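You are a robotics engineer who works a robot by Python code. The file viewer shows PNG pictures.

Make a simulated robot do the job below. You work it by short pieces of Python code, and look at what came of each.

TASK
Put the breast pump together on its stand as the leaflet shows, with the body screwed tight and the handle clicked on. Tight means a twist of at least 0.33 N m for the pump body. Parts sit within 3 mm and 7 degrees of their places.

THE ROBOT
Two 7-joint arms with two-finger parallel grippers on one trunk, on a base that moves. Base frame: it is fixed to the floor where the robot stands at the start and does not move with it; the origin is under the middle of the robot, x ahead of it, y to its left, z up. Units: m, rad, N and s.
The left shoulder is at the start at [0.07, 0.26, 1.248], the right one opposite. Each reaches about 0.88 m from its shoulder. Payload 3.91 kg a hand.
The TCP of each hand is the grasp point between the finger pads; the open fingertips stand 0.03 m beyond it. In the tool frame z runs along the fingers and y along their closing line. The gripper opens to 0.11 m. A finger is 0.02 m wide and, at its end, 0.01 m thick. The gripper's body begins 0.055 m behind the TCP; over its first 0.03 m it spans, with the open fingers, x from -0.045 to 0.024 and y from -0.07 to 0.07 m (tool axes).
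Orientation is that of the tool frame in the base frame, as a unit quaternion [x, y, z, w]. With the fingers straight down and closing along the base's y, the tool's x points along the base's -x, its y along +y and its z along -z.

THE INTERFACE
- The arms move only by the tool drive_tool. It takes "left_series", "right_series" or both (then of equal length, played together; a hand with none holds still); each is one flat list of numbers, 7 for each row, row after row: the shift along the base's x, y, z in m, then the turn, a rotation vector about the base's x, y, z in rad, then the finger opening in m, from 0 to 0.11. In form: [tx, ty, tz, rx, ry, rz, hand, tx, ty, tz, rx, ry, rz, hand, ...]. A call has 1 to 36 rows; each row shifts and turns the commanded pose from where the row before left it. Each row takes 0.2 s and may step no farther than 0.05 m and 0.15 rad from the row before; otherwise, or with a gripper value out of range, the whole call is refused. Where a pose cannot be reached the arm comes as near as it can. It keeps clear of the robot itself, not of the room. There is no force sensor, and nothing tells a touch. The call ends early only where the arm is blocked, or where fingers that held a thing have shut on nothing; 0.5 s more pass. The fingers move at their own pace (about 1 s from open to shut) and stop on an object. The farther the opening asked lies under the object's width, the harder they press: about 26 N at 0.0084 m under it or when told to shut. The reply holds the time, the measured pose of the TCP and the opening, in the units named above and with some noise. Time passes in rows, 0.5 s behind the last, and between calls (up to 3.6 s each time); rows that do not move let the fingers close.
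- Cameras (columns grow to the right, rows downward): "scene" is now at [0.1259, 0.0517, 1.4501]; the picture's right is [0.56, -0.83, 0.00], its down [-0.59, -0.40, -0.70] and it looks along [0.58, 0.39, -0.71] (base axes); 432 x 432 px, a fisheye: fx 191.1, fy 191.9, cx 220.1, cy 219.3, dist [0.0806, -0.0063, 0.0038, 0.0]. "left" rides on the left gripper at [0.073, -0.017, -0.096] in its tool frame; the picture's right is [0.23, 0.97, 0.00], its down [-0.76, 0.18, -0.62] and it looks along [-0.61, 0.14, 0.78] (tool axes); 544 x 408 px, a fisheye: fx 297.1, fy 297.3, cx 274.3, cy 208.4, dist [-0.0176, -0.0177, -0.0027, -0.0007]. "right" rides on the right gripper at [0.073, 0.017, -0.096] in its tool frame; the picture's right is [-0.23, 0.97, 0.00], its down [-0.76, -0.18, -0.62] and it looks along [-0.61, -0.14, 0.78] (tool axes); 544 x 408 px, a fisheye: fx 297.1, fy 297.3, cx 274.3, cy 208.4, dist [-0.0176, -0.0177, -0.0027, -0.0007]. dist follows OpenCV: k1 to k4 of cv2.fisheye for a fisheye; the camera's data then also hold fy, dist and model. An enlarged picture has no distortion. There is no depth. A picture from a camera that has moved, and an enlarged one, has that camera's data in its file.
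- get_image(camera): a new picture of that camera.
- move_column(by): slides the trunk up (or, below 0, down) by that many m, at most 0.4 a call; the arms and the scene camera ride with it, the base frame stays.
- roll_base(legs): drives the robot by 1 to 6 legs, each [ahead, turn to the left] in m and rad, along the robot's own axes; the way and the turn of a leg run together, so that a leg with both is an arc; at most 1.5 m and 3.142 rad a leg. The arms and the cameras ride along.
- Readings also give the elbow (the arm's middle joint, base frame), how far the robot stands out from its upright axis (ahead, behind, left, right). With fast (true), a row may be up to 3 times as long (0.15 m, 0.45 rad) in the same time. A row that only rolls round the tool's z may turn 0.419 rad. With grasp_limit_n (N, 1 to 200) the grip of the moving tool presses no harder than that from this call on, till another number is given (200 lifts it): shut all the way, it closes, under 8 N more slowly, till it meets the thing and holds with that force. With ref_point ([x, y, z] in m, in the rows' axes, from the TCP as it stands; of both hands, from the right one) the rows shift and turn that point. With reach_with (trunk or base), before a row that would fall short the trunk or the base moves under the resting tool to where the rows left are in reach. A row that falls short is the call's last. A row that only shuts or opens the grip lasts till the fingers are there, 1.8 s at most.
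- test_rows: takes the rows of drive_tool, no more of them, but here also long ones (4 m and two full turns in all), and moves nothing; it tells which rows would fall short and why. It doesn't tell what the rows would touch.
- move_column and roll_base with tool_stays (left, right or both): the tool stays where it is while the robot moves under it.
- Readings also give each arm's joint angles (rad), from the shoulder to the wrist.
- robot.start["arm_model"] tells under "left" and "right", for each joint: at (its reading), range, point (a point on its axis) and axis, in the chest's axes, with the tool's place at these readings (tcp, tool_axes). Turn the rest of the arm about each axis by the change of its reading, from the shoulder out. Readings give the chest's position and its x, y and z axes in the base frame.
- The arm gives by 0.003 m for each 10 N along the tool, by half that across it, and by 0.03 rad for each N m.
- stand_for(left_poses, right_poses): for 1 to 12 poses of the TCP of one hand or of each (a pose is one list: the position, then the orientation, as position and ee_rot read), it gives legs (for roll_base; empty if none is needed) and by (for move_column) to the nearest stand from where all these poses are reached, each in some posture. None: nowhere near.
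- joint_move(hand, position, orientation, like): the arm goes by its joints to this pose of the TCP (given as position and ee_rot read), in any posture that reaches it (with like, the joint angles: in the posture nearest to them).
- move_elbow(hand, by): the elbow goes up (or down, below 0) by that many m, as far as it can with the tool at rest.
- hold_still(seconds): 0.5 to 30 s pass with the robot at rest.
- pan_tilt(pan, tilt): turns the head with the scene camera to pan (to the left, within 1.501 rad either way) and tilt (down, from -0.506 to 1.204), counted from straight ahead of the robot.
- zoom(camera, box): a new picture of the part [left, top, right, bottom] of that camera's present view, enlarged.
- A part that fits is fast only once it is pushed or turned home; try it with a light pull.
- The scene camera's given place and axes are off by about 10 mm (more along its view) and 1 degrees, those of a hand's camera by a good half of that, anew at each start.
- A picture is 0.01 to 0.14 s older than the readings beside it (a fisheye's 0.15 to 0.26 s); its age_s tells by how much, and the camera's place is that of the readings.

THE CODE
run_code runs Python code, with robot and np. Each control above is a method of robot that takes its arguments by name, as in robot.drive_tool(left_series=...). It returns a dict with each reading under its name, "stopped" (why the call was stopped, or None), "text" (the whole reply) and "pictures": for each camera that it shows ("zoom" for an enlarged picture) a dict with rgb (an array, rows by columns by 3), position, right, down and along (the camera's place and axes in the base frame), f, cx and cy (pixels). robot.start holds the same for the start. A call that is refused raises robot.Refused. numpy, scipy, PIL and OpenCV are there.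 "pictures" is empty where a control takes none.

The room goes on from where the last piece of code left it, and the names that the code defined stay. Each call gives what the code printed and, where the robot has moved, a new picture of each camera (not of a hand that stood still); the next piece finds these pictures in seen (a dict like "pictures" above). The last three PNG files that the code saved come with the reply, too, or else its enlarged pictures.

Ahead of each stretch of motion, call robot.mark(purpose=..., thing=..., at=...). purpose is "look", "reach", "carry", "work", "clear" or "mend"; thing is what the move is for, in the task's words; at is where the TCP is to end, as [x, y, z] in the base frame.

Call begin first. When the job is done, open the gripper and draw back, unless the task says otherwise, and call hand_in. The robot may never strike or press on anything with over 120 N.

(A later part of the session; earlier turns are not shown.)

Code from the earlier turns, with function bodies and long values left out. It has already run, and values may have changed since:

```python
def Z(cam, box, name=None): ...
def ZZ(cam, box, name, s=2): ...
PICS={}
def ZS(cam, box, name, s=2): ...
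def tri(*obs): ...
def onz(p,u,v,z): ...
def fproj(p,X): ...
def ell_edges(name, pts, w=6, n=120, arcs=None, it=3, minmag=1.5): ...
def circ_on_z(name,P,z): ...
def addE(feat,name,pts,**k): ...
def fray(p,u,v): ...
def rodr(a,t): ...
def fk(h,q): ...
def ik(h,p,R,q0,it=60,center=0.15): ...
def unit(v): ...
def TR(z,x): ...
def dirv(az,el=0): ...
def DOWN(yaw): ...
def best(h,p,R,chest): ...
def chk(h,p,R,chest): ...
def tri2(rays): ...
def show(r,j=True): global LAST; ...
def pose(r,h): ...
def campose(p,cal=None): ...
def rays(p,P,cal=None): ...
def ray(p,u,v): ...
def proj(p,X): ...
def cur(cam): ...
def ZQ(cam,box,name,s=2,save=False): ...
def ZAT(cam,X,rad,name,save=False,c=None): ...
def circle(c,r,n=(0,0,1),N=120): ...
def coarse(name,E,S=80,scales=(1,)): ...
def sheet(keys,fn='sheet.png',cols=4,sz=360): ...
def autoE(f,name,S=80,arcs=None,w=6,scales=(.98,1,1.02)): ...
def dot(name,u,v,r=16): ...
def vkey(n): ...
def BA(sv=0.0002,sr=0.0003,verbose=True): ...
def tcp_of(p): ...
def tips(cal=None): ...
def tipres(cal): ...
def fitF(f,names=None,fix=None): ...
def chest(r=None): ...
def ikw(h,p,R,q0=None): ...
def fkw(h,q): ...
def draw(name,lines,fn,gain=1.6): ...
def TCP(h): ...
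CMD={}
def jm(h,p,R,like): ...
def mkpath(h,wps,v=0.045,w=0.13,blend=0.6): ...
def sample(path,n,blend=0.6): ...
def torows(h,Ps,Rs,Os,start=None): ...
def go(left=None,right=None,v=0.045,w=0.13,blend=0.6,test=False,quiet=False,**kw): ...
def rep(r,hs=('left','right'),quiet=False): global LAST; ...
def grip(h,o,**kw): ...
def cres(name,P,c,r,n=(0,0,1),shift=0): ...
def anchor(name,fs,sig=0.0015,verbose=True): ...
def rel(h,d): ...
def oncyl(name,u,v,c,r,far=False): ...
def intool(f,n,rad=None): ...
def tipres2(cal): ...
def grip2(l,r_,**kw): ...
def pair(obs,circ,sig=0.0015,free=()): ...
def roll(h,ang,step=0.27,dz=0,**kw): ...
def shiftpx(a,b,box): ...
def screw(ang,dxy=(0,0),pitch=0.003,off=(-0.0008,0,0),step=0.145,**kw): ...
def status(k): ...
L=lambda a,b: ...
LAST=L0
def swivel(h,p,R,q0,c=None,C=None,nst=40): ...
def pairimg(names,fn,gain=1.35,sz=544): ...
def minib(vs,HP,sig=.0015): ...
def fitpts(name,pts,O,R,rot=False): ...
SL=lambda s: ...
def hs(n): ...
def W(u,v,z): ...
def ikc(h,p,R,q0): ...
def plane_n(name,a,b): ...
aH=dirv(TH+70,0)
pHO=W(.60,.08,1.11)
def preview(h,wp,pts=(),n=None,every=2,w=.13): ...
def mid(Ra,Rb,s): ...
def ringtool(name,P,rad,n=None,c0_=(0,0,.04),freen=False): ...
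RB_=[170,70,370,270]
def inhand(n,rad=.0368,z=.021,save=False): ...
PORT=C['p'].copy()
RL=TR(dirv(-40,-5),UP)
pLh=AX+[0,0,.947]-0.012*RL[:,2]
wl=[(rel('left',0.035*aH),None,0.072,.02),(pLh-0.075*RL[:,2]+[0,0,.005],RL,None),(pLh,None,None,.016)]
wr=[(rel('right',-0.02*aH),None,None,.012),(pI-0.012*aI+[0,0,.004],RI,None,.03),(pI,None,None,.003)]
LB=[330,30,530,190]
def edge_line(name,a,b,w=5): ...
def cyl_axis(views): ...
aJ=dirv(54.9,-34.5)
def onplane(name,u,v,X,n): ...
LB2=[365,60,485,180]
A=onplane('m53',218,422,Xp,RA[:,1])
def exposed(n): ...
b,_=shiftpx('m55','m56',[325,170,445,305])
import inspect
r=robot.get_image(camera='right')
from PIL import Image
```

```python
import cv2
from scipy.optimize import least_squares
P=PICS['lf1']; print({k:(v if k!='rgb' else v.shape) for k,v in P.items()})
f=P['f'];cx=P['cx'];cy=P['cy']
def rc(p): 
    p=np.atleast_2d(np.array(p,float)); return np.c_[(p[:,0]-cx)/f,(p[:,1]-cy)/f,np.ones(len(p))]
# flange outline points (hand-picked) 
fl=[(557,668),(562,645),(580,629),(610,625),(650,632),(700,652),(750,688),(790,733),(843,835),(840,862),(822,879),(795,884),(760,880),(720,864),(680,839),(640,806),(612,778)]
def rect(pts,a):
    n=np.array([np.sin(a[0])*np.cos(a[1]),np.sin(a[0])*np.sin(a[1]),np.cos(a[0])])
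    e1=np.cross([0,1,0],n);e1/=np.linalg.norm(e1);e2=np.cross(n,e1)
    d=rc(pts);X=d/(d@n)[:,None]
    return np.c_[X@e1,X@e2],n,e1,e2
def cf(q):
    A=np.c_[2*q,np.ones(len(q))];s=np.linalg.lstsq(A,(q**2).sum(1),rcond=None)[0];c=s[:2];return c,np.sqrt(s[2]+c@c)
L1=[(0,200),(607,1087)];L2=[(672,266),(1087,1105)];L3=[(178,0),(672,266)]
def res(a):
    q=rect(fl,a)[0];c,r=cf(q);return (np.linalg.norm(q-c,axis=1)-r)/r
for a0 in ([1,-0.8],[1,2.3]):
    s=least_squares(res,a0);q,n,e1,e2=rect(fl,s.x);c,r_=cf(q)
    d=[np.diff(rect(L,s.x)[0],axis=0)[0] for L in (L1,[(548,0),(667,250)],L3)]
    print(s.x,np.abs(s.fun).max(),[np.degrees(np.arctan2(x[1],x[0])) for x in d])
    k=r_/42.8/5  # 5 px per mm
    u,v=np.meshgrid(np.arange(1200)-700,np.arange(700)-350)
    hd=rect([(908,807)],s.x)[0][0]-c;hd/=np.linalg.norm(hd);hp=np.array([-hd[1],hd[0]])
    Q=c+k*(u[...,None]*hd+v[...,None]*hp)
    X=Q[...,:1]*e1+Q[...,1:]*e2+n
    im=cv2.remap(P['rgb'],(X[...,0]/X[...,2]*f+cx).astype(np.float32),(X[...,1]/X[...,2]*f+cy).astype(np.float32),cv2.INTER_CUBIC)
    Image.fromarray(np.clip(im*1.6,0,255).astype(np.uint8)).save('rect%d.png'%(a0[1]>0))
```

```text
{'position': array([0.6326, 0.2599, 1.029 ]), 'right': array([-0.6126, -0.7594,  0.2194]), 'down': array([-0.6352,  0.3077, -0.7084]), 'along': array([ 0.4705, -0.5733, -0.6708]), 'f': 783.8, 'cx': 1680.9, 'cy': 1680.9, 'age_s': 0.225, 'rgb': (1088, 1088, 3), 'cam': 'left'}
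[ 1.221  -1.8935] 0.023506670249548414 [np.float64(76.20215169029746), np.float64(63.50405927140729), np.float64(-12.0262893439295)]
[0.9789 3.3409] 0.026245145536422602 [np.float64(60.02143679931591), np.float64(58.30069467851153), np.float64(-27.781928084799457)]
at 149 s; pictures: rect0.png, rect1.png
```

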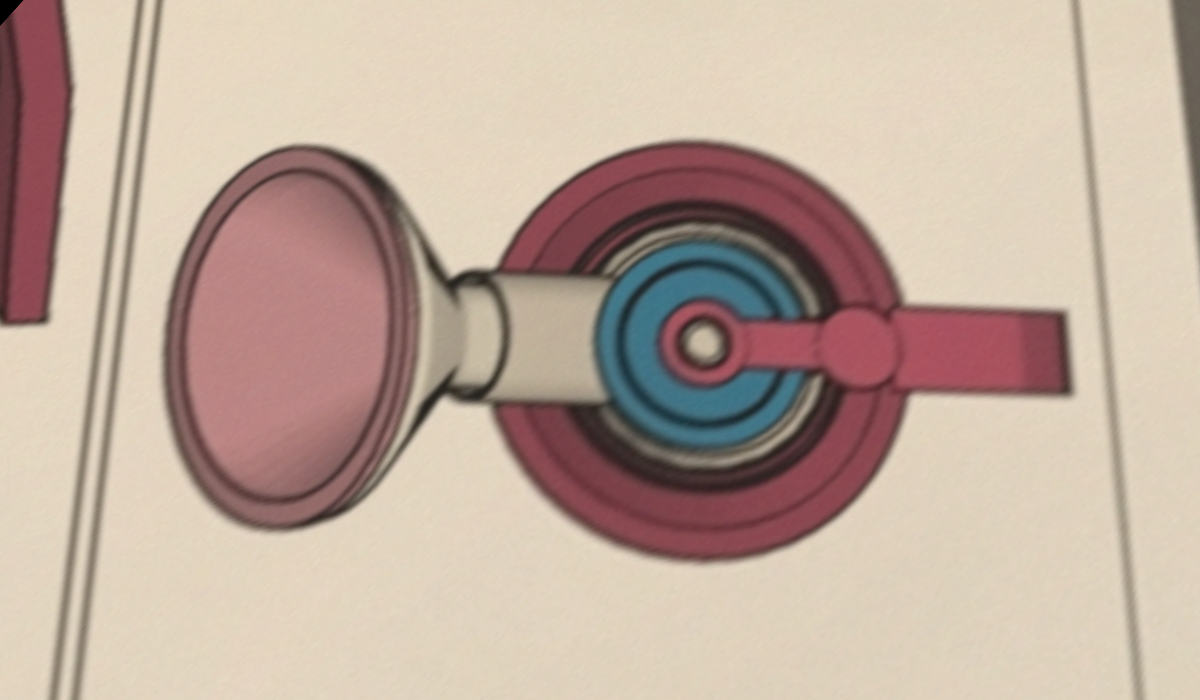

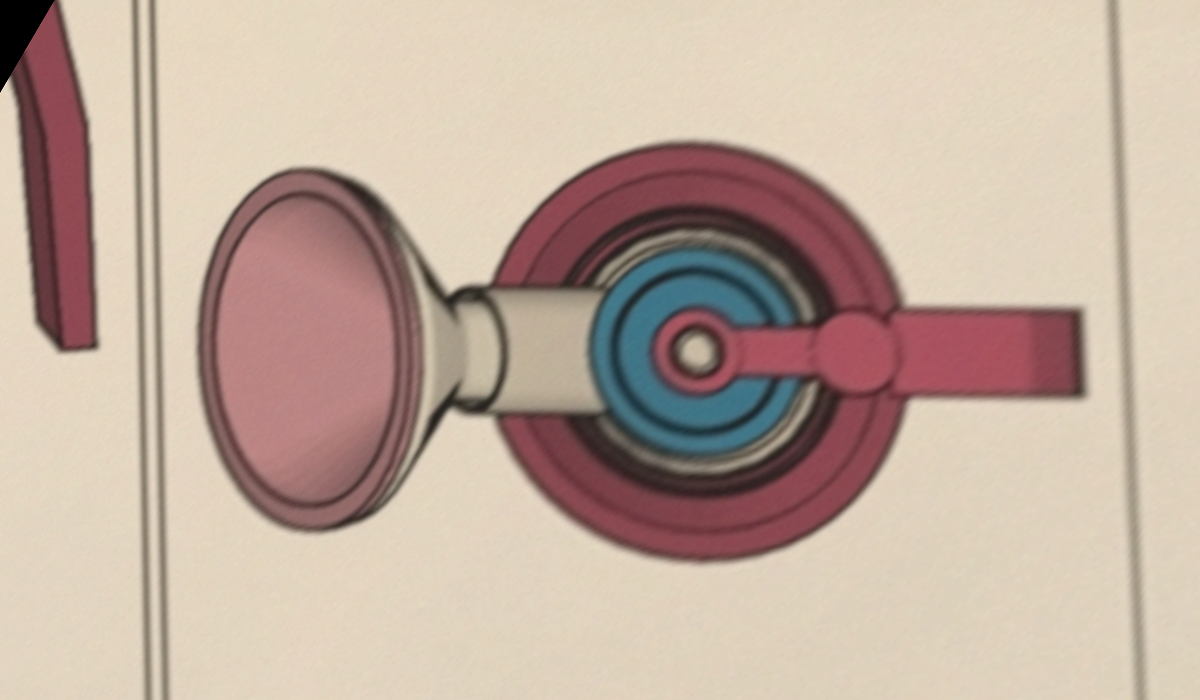

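```python
p0=CMD['right'][0].copy()
pc=p0-0.021*aJ
print(pc)
try:
    preview('right',[(pc,None,None)],[])
except Exception as e:
    print('prev',e)
print(go(right=[(pc,None,None,0.01)],test=True))
print(LAST.keys() if hasattr(LAST,'keys') else LAST)
```

```text
[0.636  0.0903 1.0378]
[0.641 0.097 1.032] [] [ 0.66  0.76 -1.6   2.2   0.33 -0.89 -2.32] m0.31 e0.000 elb u0.45 v-0.50 z1.19
[0.636 0.09  1.038] [] [ 0.65  0.78 -1.6   2.23  0.34 -0.9  -2.34] m0.28 e0.000 elb u0.45 v-0.51 z1.19
4 rows: every row is in reach
None
dict_keys(['stopped', 'text', 'time_s', 'left_position', 'left_ee_rot', 'left_opening', 'left_joint angles', 'left_elbow', 'right_position', 'right_ee_rot', 'right_opening', 'right_joint angles', 'right_elbow', "right joints allow a turn about the tool's z of", 'trunk travel left (down, up)', 'robot x, y, heading', 'stands out', 'chest position', 'chest axes', 'head pan, tilt', 'pictures'])
at 149 s; pictures: scene
```

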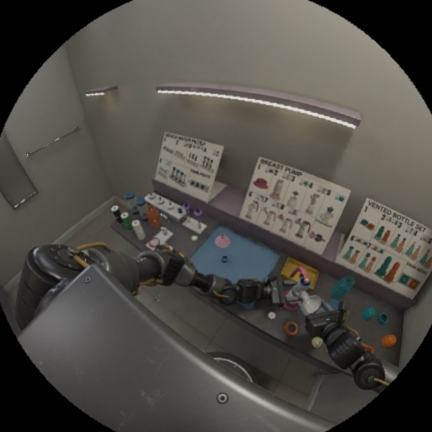

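```python
robot.mark(purpose='work',thing='breast shield',at=pc.tolist())
go(right=[(pc,None,None,0.01)])
ZQ('left',LB2,'m58'); ZQ('right',RB_,'r58'); ZAT('scene',PORT,0.04,'s58')
print(inhand('r58',z=0.0165))
pairimg(['m58','s58'],'cmp.png')
```

```text
t149.7 right cmd [0.636  0.0903 1.0378] err mm cam [ 0.6  0.1 -0.9] rd [ 0.2  0.5 -0.9] rot mrad [-1.5  1.5 -1.4] [-0.9  1.9 -0.6] open 0.0715
     q [0.649, 0.782, -1.597, 2.232, 0.342, -0.901, -2.339] elb [0.5858, -0.3415, 1.1848] chest z 1.4188
r58 ring in tool mm [ 0.66 -0.12 16.88] tilt deg [ 0.4 -0.7] rms 0.06
r58 ring in tool mm [ 0.65 -0.26 17.01] tilt deg [ 0. -0.] rms 0.12
[ 0.0007 -0.0003  0.017   0.     -0.0001]
at 150 s; pictures: scene, right, cmp.png
```

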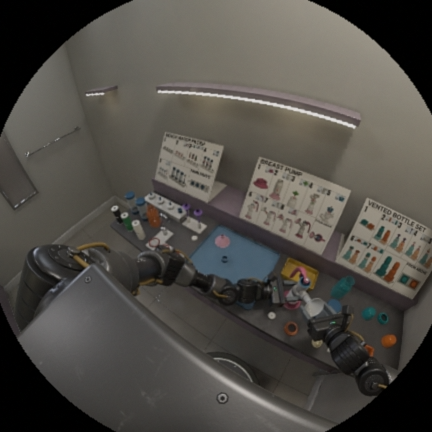

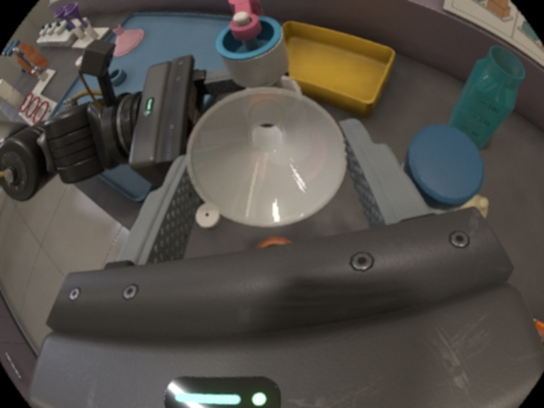

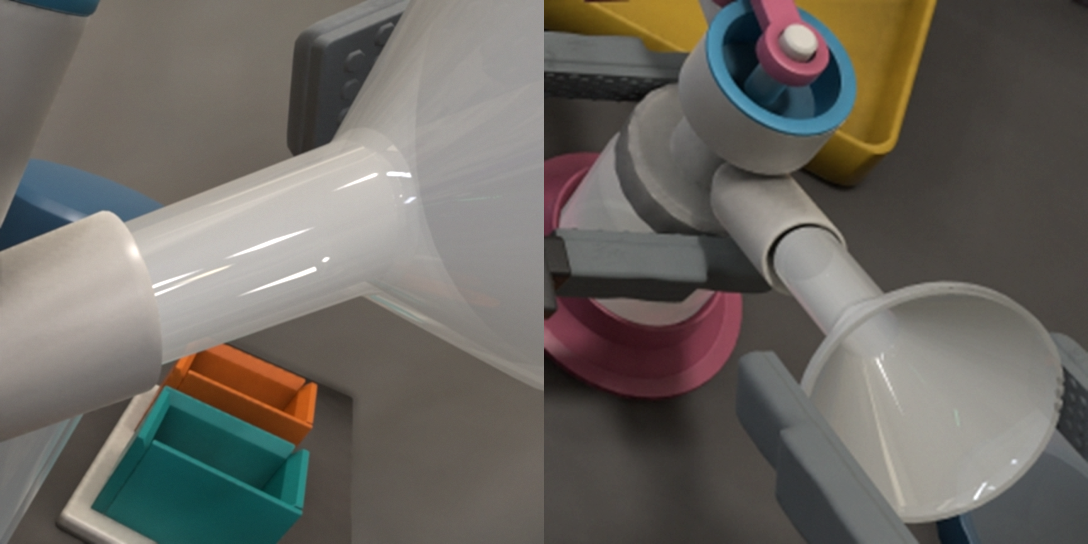

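```python
ZAT('scene',PORT,0.018,'s58b')
ZQ('left',[375,90,435,150],'m58b')
pairimg(['m58b','s58b'],'cmp.png',1.2,800)
```

```text
at 150 s; pictures: cmp.png
```

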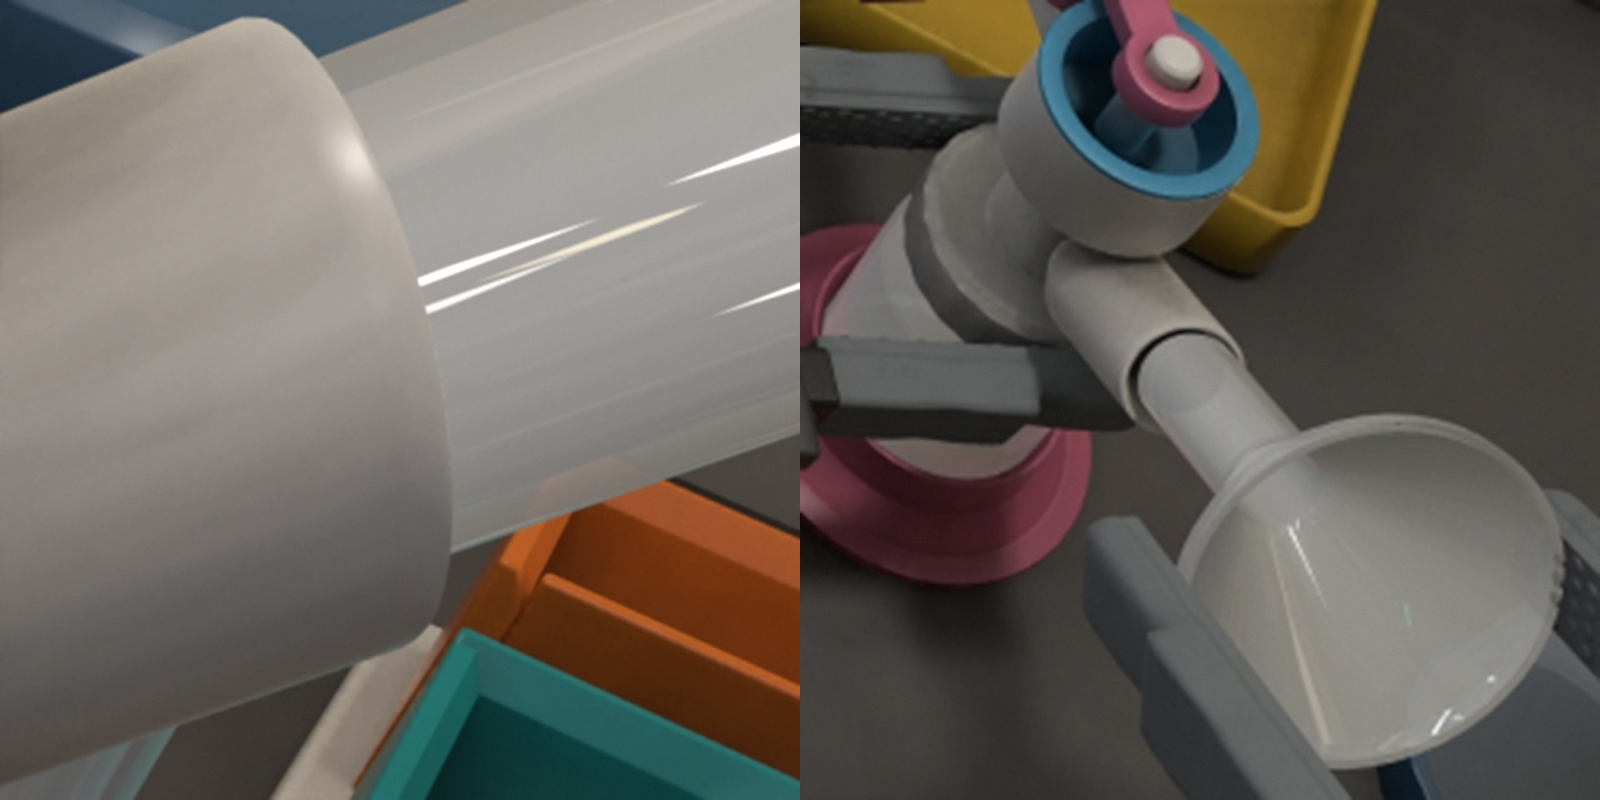

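```python
ph=p0+0.0125*aJ
robot.mark(purpose='work',thing='breast shield',at=ph.tolist())
lp0=np.array(LAST['left_position'])
go(right=[(pc+0.006*aJ,None,None,0.004),(p0+0.003*aJ,None,None,0.008),(ph,None,None,0.003)])
def gauge():
    e=np.array(LAST['right_position'])-CMD['right'][0]
    print('right err along aJ mm %.2f'%(e@aJ*1e3),'left shift along',np.round((np.array(LAST['left_position'])-lp0)@aJ*1e3,2), 'cmd s',np.round((CMD['right'][0]-p0)@aJ*1e3,1))
gauge()
ZQ('left',LB2,'m59'); ZQ('right',RB_,'r59'); ZAT('scene',PORT,0.04,'s59')
inhand('r59',z=0.0165)
for n in ('m55','m56','m57','m59'): exposed(n)
pairimg(['m56','m59'],'cmp.png')
```

```text
t151.8 right cmd [0.6519 0.1129 1.0189] err mm cam [-2.1 -4.   1.5] rd [-2.7 -3.7  2.7] rot mrad [ 3.9 -3.7 -2.1] [ 2.8 -1.3  0.2] open 0.0715
     q [0.682, 0.726, -1.613, 2.14, 0.312, -0.867, -2.286] elb [0.597, -0.3184, 1.1819] chest z 1.4177
right err along aJ mm -5.32 left shift along 2.13 cmd s 12.5
r59 ring in tool mm [ 0.62 -0.12 16.87] tilt deg [-0.1 -0.8] rms 0.06
r59 ring in tool mm [ 0.7  -0.21 16.68] tilt deg [-0. -0.] rms 0.11
m55 port shift [0 0] 0.97 finger shift [-25  10] 0.75 (13 px/mm)
m56 port shift [0 0] 0.97 finger shift [-25  10] 0.75 (13 px/mm)
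m57 port shift [0 0] 0.97 finger shift [-25  10] 0.75 (13 px/mm)
m59 port shift [0 0] 0.97 finger shift [-25  10] 0.75 (13 px/mm)
at 152 s; pictures: scene, right, left, cmp.png
```

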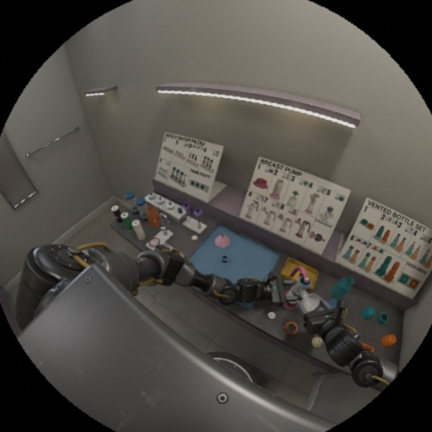

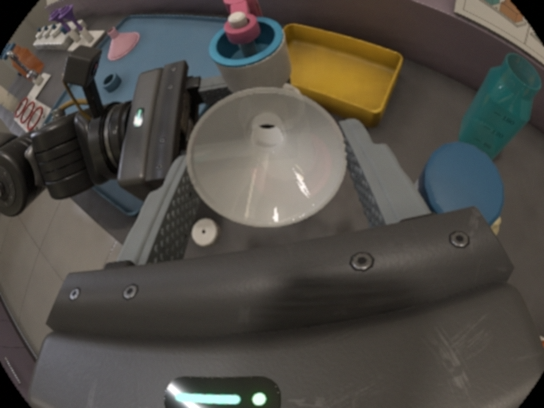

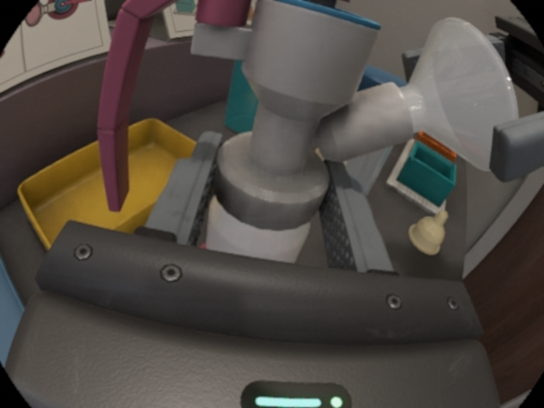

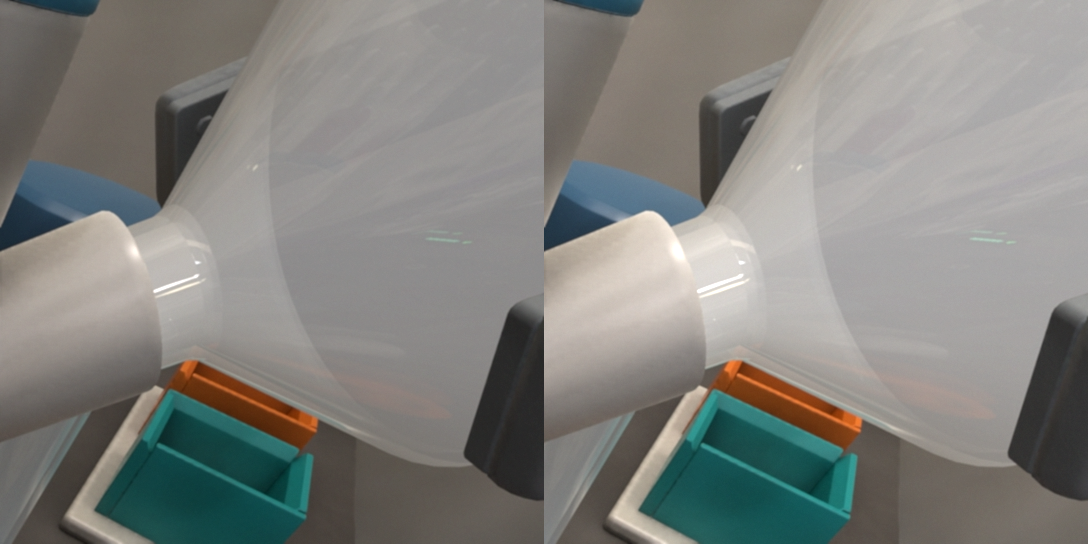

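```python
pl=p0+0.0025*aJ
robot.mark(purpose='work',thing='breast shield',at=pl.tolist())
go(right=[(pl,None,None,0.003)])
gauge()
ZQ('left',LB2,'m60')
print(shiftpx('m59','m60',[300,170,420,330]), shiftpx('m59','m60',[150,400,300,500]))
pairimg(['m59','m60'],'cmp.png')
```

```text
t153.0 right cmd [0.6471 0.1062 1.0245] err mm cam [ 0.2  2.2 -2.7] rd [ 0.5  1.1 -2.1] rot mrad [-0.1  0.5 -1. ] [-0.1  2.3  1.8] open 0.0715
     q [0.679, 0.735, -1.611, 2.154, 0.314, -0.876, -2.292] elb [0.5956, -0.3217, 1.1794] chest z 1.4176
right err along aJ mm 2.19 left shift along -0.23 cmd s 2.5
(array([-3,  0]), 0.97) (array([0, 0]), 0.99)
at 153 s; pictures: scene, left, cmp.png
```

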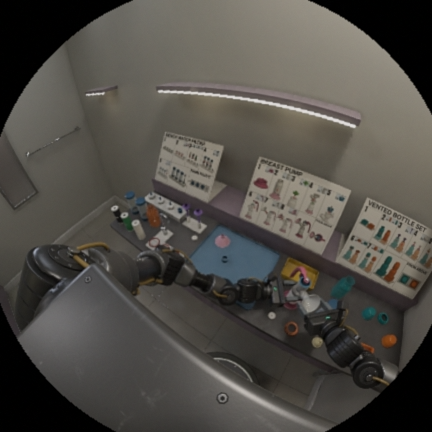

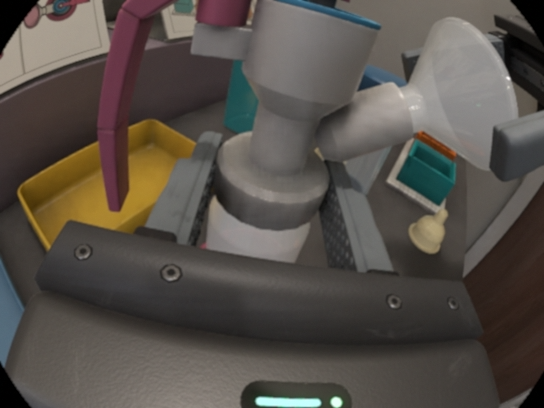

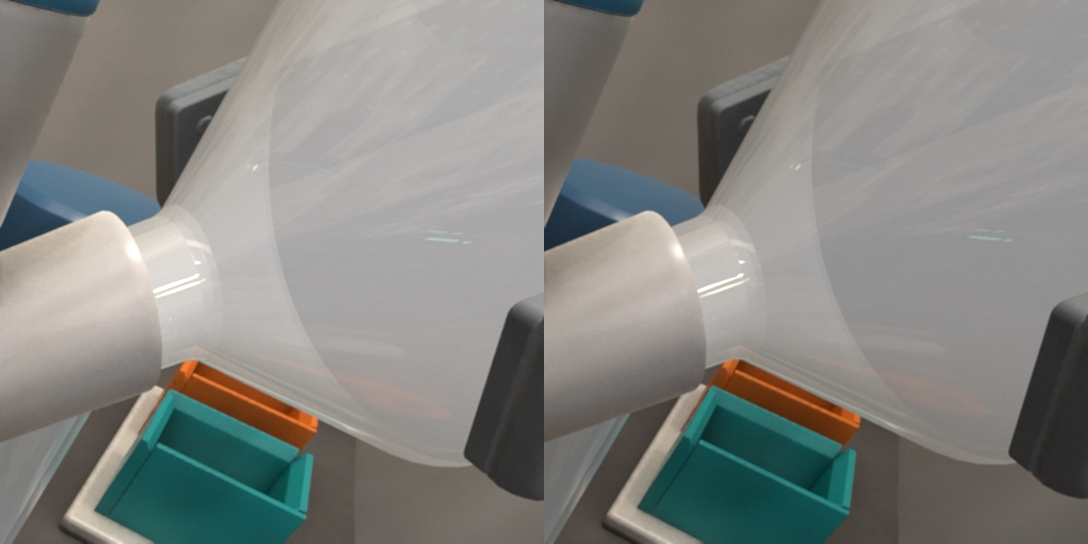

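```python
def show(w):
    for x in w: print(None if x[0] is None else np.round(x[0],4), None if x[1] is None else np.round(x[1][:,2],3) if hasattr(x[1],'shape') else np.round(x[1].as_matrix()[:,2],3), x[2:])
print('wl');show(wl);print('wr');show(wr)
print(pHO,aH,pLh,type(RL))
print(LAST['left_joint angles'],LAST['right_joint angles'])
CU=np.array([0.674,0.6034,0.875])
ZAT('scene',CU,0.05,'s61');ZAT('right',CU,0.05,'r61')
pairimg(['s61','r61'],'cmp.png',1.3,800)
pairimg(['l8_cu_rim','l2_cu_rim'],'cmp2.png',1.3,800)
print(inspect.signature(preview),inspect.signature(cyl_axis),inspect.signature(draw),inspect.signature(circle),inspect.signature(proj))
```

```text
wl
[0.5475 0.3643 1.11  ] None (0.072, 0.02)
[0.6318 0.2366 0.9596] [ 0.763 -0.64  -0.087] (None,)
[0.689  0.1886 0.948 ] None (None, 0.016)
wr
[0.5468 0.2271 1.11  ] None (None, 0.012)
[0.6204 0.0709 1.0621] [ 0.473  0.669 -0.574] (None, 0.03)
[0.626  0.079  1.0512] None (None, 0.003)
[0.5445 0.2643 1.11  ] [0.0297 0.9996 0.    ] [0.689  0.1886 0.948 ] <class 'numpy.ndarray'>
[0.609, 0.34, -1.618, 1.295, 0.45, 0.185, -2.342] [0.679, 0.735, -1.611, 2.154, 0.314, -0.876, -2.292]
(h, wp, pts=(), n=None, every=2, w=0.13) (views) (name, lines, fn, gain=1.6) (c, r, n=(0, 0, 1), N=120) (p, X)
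at 153 s; pictures: cmp.png, cmp2.png
```

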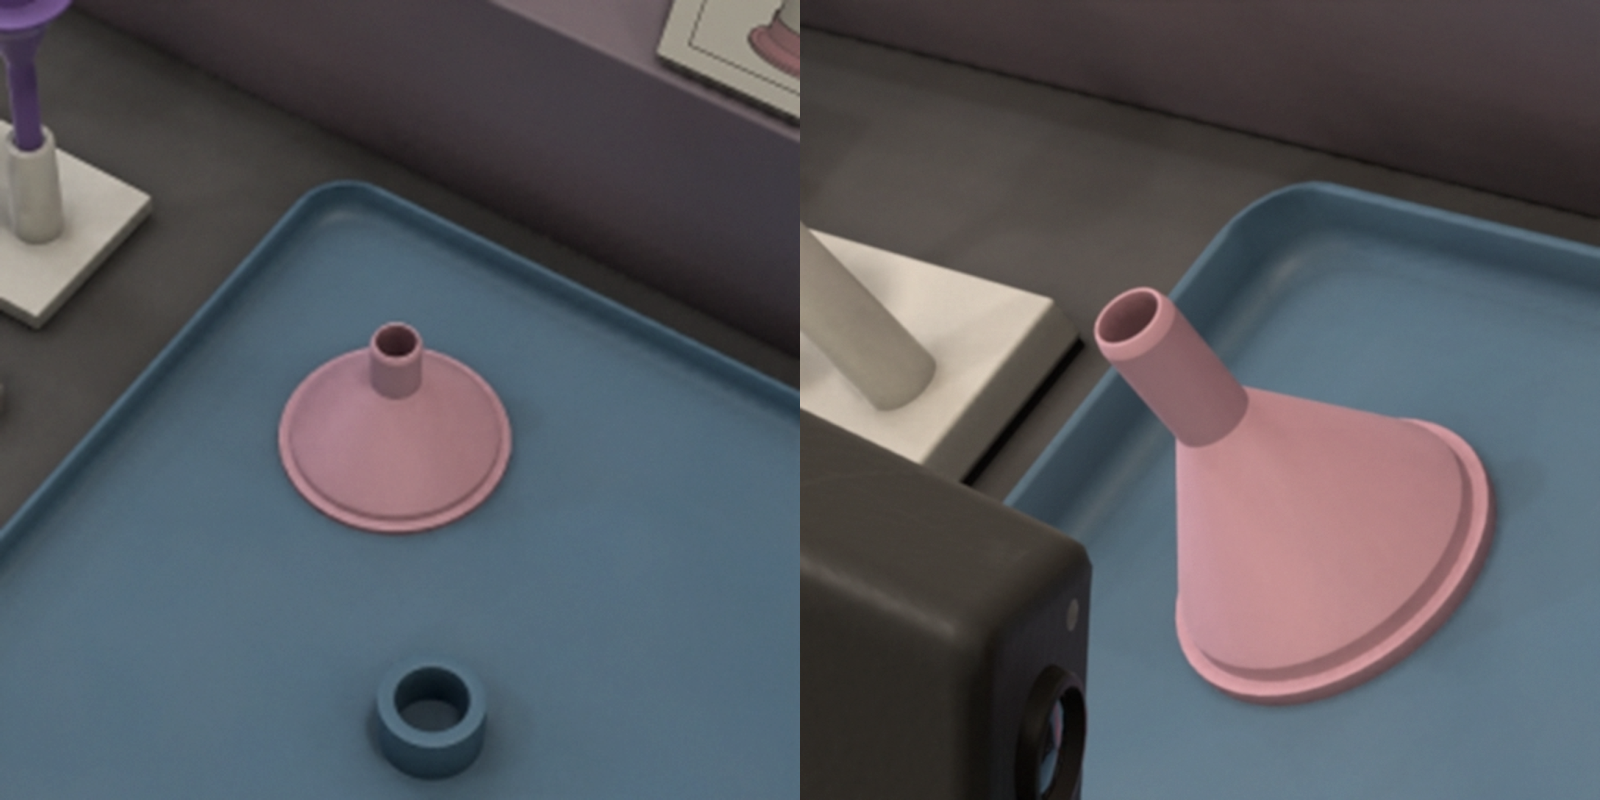

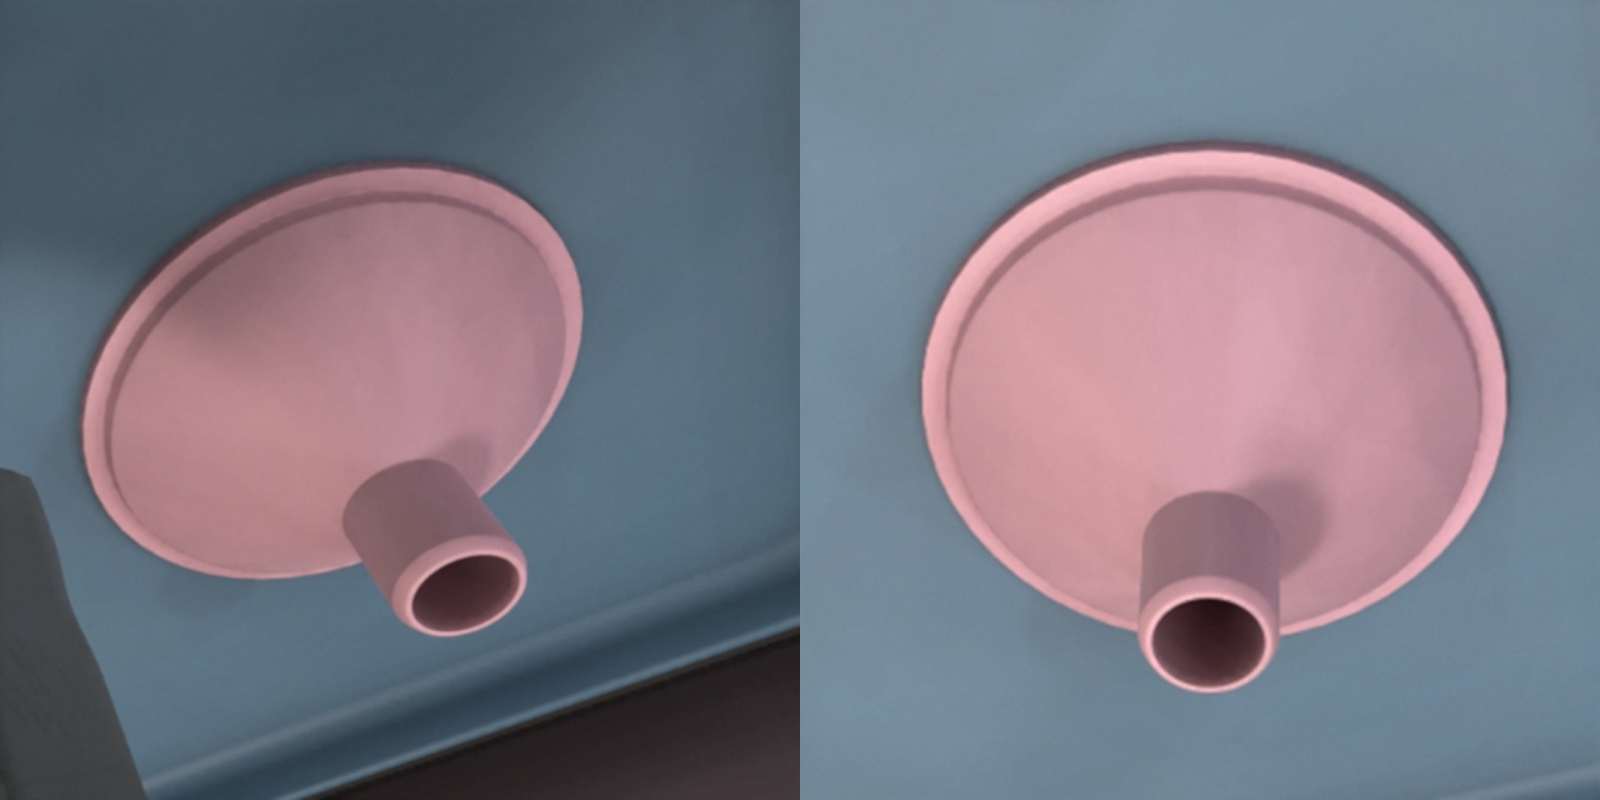

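```python
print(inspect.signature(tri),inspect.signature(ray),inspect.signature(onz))
def px(n,x,y,off=0):
    s=PICS[n]['rgb'].shape[0]/800;return ((x-off)*s,(y)*s)
obs=[('s61',px('s61',396.5,340)),('r61',px('r61',1130,317,800)),('l8_cu_rim',px('l8_cu_rim',465,594)),('l2_cu_rim',px('l2_cu_rim',1209,643,800))]
def rays(n,p):
    try: return ray(PICS[n],*p)
    except Exception as e:
        return ray(PICS[n],p)
for n,p in obs:
    o,d=rays(n,p)
    c=np.array([.6739,.6034])
    t=(c-o[:2])@d[:2]/(d[:2]@d[:2]);print(n,np.round(o+t*d,4))
A=0;b=0
for n,p in obs:
    o,d=rays(n,p);d=d/np.linalg.norm(d);M=np.eye(3)-np.outer(d,d);A=A+M;b=b+M@o
print(np.linalg.solve(A,b))
c=[.6739,.6034]
draw('r61',[circle([*c,.855],.0368),circle([*c,.8575],.0332),circle([*c,.884],.0073),circle([*c,.905],.0073)],'d1.png',1.2)
```

```text
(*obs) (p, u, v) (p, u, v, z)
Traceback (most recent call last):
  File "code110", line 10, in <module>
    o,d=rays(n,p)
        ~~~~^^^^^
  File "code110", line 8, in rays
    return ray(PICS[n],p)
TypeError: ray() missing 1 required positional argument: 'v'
at 153 s; pictures: none, as the robot has not moved
```

```python
def rays(n,p):
    return ray(n,*p)
print(rays(*obs[0]))
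print(tri(*[(n,*p) for n,p in obs]))
print(tri(*[(n,*p) for n,p in obs[:2]]))
print(tri(*[(n,*p) for n,p in obs[2:]]))
c=[.6739,.6034]
draw('r61',[circle([*c,.855],.0368),circle([*c,.8575],.0332),circle([*c,.884],.0073),circle([*c,.905],.0073)],'d1.png',1.2)
```

```text
Traceback (most recent call last):
  File "code111", line 3, in <module>
    print(rays(*obs[0]))
          ~~~~^^^^^^^^^
  File "code111", line 2, in rays
    return ray(n,*p)
  File "code15", line 13, in ray
    o,d=rays(p,[[u,v]]); return o,d[0]
        ~~~~^^^^^^^^^^^
  File "code111", line 2, in rays
    return ray(n,*p)
TypeError: ray() missing 1 required positional argument: 'v'
at 153 s; pictures: none, as the robot has not moved
```

```python
import linecache
exec(''.join(linecache.getlines('code15')[6:11]))
print(tri(*[(n,*p) for n,p in obs]))
print(tri(*[(n,*p) for n,p in obs[:2]]))
print(tri(*[(n,*p) for n,p in obs[2:]]))
cc=[.6739,.6034]
draw('r61',[circle([*cc,.855],.0368),circle([*cc,.8575],.0332),circle([*cc,.884],.0073),circle([*cc,.905],.0073)],'d1.png',1.2)
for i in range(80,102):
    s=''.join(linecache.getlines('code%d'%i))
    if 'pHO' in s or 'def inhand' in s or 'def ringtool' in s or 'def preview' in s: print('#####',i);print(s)
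```

```text
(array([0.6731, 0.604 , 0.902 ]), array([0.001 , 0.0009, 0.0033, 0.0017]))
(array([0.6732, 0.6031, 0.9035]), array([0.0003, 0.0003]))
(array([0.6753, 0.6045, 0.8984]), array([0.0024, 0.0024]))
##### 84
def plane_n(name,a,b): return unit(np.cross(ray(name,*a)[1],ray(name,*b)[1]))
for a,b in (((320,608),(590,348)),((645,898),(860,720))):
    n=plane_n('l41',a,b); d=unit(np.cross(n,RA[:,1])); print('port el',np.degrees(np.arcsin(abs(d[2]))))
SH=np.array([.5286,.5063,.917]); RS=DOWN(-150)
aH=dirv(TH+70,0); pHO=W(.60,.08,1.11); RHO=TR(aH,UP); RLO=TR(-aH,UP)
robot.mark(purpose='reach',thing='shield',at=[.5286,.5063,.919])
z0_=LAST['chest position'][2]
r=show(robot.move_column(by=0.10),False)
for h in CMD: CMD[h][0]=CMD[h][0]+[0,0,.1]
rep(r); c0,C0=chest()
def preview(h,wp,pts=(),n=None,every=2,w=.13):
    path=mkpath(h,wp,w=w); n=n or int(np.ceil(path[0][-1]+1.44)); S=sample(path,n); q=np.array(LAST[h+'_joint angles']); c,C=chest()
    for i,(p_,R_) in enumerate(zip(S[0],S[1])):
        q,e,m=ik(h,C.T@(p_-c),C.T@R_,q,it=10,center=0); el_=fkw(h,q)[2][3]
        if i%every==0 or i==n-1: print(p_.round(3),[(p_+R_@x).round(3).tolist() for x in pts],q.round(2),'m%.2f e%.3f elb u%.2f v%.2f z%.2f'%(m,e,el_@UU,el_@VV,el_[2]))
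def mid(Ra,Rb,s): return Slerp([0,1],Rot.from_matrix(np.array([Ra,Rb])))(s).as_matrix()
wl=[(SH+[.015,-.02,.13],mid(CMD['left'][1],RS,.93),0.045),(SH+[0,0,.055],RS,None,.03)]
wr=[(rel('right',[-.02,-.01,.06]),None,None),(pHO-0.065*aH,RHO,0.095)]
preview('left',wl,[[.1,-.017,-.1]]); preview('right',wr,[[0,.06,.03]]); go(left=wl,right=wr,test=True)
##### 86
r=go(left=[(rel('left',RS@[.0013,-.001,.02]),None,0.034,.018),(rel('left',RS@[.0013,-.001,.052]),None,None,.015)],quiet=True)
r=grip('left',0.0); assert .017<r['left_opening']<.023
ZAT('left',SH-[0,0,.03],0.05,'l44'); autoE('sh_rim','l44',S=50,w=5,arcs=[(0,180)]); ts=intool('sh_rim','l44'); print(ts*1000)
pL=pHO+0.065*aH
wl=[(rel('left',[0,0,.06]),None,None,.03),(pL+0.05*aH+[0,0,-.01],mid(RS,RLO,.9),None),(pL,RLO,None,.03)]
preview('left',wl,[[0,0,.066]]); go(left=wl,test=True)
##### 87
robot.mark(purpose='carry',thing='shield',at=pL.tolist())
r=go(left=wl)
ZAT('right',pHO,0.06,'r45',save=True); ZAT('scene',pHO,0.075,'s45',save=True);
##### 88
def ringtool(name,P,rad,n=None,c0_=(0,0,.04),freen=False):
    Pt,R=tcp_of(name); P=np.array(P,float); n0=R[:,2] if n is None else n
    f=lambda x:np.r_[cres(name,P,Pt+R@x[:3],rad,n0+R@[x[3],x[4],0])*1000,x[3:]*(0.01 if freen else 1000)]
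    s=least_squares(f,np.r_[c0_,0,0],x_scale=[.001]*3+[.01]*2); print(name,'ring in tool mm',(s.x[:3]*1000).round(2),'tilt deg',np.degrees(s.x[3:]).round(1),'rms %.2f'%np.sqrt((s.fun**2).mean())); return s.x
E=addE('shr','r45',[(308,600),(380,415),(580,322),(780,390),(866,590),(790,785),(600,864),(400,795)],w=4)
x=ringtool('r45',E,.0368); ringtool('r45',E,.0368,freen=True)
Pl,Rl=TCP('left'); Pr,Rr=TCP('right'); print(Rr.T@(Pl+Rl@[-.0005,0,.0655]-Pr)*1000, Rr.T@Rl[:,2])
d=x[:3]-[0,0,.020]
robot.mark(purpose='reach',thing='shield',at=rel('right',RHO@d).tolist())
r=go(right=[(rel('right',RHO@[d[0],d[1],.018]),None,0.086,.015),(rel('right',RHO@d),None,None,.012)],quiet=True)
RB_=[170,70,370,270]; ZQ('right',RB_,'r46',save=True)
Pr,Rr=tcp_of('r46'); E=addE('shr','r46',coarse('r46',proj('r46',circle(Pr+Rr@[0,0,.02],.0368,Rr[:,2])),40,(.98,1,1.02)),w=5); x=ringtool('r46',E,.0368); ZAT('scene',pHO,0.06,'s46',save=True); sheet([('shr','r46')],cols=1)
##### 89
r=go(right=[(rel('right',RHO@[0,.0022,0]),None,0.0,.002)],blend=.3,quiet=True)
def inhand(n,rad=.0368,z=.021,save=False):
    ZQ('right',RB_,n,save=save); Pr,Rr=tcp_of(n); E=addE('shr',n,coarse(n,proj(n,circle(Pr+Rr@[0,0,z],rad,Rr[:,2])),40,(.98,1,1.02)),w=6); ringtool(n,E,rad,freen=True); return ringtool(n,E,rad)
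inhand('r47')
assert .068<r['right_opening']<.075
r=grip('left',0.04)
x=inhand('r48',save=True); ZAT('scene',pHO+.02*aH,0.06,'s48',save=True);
at 153 s; pictures: d1.png
```

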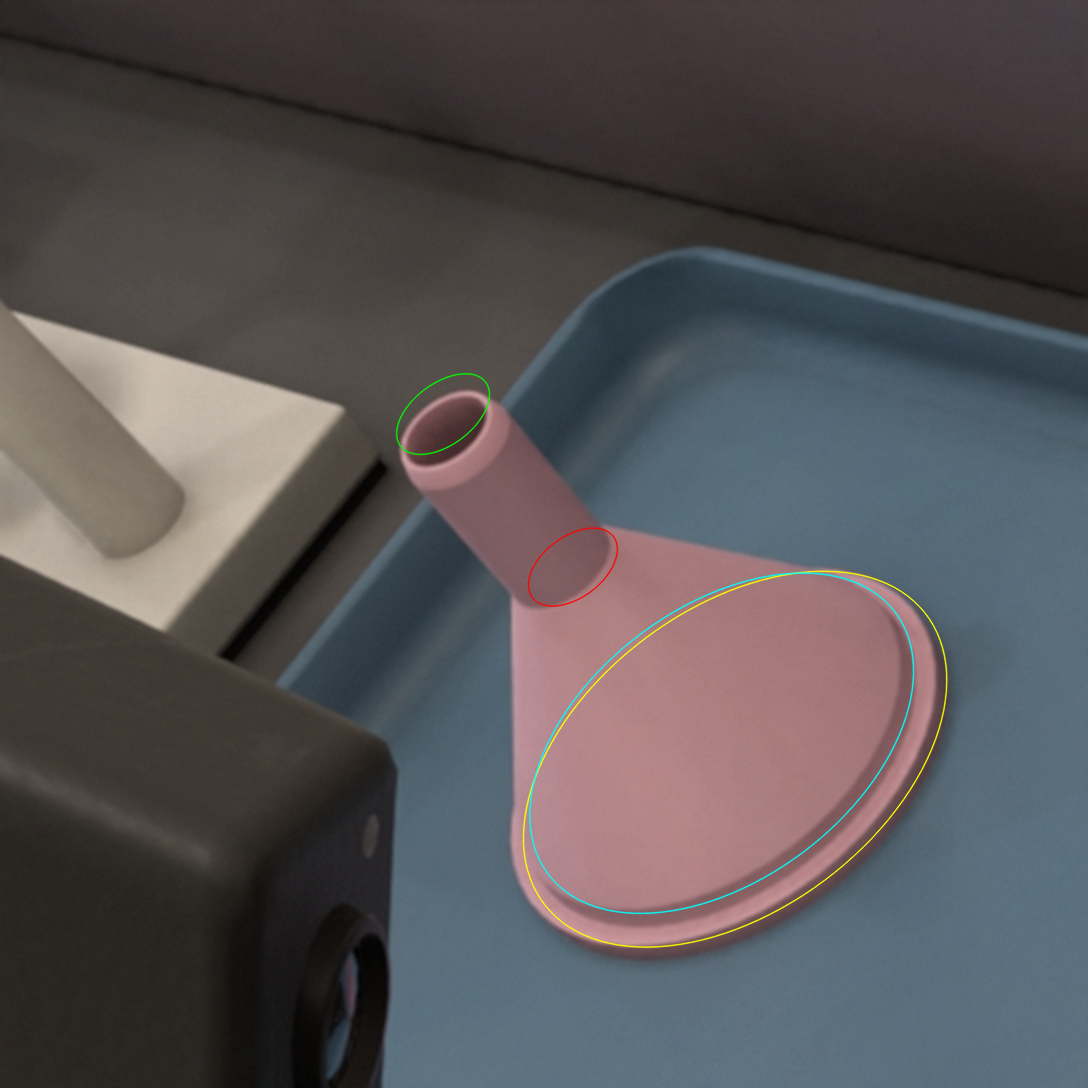

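```python
import ast,dis,types
src=''.join(linecache.getlines('code13'))
for nd in ast.parse(src).body:
    if isinstance(nd,ast.FunctionDef) and nd.name=='show':
        t=ast.get_source_segment(src,nd);print(t);exec(t)
def gl(co):
    S={i.argval for i in dis.get_instructions(co) if i.opname=='LOAD_GLOBAL'}
    for k_ in co.co_consts:
        if isinstance(k_,types.CodeType): S|=gl(k_)
    return S
mine={'P','f','cx','cy','c','n','s','q','L1','L2','L3','L','A','b','X','Q','u','v','k','d','e1','e2','fl','im','pc','ph','pl','p0','obs','CU','cc','res','rect','rc','cf','px','r_','hd','hp','a0','t','src','nd','gl','lp0','o','i','nm','p'}
for nm_,fn_ in list(globals().items()):
    if isinstance(fn_,types.FunctionType) and fn_.__code__.co_filename.startswith('code') and int(fn_.__code__.co_filename[4:])<101:
        x_=gl(fn_.__code__)&mine
        if x_: print(nm_,x_)
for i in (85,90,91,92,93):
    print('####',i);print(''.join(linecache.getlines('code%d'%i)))
```

```text
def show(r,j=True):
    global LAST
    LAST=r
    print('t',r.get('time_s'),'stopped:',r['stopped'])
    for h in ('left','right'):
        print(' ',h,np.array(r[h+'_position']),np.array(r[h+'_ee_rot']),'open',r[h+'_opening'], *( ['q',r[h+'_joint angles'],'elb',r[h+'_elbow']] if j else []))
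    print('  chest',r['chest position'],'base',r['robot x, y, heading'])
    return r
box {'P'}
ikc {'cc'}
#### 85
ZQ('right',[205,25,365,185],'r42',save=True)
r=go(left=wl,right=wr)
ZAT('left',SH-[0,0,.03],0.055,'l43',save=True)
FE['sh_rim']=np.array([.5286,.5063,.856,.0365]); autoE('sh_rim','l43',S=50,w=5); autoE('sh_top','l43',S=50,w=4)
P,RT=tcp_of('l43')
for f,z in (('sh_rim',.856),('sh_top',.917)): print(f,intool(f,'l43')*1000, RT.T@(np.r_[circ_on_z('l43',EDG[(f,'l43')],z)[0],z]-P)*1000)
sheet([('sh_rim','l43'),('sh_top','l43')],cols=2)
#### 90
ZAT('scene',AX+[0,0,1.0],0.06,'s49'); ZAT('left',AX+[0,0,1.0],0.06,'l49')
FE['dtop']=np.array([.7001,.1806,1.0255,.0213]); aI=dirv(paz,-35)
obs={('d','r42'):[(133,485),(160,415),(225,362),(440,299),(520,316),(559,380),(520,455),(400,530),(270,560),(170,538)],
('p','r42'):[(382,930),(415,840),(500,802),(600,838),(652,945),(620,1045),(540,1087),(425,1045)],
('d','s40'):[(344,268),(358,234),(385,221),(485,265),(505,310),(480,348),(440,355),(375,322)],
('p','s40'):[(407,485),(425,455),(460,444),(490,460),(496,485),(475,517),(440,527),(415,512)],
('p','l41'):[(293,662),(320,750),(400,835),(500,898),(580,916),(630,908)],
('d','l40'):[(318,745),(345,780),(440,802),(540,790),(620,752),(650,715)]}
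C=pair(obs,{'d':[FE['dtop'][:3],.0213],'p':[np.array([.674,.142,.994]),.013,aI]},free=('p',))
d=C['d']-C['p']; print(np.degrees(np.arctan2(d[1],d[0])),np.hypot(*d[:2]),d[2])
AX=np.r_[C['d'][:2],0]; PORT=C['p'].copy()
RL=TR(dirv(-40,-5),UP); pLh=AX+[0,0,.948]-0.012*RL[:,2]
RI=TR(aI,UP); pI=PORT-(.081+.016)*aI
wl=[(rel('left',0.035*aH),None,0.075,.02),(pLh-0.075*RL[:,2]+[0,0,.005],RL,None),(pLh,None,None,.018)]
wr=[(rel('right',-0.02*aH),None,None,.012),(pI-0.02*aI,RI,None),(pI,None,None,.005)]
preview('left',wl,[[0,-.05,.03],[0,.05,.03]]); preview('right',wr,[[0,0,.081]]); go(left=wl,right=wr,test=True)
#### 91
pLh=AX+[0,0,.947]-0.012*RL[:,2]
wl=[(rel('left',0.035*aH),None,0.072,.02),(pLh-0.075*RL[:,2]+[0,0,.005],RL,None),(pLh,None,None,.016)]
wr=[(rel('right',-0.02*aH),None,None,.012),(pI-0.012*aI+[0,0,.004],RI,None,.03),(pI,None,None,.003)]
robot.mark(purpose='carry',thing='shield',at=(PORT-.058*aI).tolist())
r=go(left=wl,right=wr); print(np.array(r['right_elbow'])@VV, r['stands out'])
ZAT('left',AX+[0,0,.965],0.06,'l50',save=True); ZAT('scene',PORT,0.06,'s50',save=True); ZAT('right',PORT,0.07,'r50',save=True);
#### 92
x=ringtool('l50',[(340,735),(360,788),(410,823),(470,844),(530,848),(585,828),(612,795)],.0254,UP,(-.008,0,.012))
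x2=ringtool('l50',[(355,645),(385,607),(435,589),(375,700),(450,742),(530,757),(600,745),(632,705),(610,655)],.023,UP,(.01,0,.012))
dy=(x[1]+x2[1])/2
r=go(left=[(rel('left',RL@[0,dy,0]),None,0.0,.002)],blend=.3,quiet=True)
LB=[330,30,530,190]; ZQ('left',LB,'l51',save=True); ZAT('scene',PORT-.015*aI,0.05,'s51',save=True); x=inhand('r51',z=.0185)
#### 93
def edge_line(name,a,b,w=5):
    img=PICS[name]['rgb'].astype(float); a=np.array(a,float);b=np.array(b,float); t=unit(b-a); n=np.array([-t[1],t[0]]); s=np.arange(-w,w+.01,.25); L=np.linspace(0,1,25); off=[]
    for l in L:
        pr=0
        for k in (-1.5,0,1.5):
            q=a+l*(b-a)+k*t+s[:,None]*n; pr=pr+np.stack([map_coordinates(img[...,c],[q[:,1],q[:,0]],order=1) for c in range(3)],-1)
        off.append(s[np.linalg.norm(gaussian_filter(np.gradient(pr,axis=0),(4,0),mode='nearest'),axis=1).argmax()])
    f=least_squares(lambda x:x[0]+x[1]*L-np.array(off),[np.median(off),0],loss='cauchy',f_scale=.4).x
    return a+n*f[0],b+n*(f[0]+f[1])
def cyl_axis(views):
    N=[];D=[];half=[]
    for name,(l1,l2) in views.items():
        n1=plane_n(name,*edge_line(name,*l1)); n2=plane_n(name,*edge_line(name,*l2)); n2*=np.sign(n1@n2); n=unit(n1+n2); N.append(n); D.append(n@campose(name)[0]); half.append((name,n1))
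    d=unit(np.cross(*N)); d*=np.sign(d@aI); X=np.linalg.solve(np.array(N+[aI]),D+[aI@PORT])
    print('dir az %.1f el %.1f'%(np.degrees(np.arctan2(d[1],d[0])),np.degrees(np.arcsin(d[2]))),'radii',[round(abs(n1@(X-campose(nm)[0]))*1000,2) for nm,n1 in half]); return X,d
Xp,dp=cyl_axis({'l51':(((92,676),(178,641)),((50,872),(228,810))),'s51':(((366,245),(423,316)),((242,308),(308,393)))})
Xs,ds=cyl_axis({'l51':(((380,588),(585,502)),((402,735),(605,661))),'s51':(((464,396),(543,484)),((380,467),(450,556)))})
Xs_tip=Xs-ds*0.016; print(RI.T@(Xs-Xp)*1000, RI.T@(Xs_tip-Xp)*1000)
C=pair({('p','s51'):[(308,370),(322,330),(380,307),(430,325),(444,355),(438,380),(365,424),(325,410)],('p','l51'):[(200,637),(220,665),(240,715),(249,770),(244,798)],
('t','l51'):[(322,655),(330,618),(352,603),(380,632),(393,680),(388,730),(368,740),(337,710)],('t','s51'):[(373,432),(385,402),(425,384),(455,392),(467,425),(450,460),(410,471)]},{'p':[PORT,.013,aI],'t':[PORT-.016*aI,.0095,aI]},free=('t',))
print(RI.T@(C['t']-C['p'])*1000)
at 153 s; pictures: none, as the robot has not moved
```

```python
pb=p0-0.020*aJ
robot.mark(purpose='clear',thing='breast shield',at=pb.tolist())
r=go(right=[(p0+0.0035*aJ,None,0.092,.002)],blend=.3,quiet=True)
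print(r['right_opening'])
assert r['right_opening']>.085
ZAT('scene',np.array([0.68,0.16,0.97]),0.11,'s62')
r=go(right=[(pb,None,None,.012)],left=[(rel('left',-0.0005*RL[:,2]),None,0.072,.002)])
ZAT('scene',np.array([0.68,0.16,0.97]),0.11,'s63')
pairimg(['s62','s63'],'cmp.png',1.2,800)
```

```text
t154.0 right cmd [0.6476 0.1069 1.024 ] err mm cam [ 0.1  1.1 -1.9] rd [ 0.3  0.  -1.4] rot mrad [-0.4  0.3 -1.4] [-0.1  2.3  1.8] open 0.0915
0.0915
t155.2 left cmd [0.6884 0.1887 0.9481] err mm cam [ 1.  -0.  -1.7] rd [ 1.6  0.7 -1. ] rot mrad [ 6.9 -1.3 -1.6] [ 7.  -0.9 -1.6] open 0.0719
     q [0.611, 0.34, -1.62, 1.302, 0.445, 0.173, -2.344] elb [0.3501, 0.4902, 1.1177] chest z 1.4176
t155.2 right cmd [0.6365 0.091  1.0373] err mm cam [ 0.6 -1.  -2. ] rd [ 0.2 -1.7 -1.2] rot mrad [-1.8  1.4 -0.4] [-0.1  2.3  1.8] open 0.0915
     q [0.656, 0.782, -1.607, 2.231, 0.349, -0.899, -2.337] elb [0.5867, -0.3381, 1.1862] chest z 1.4176
at 155 s; pictures: scene, right, left, cmp.png
```

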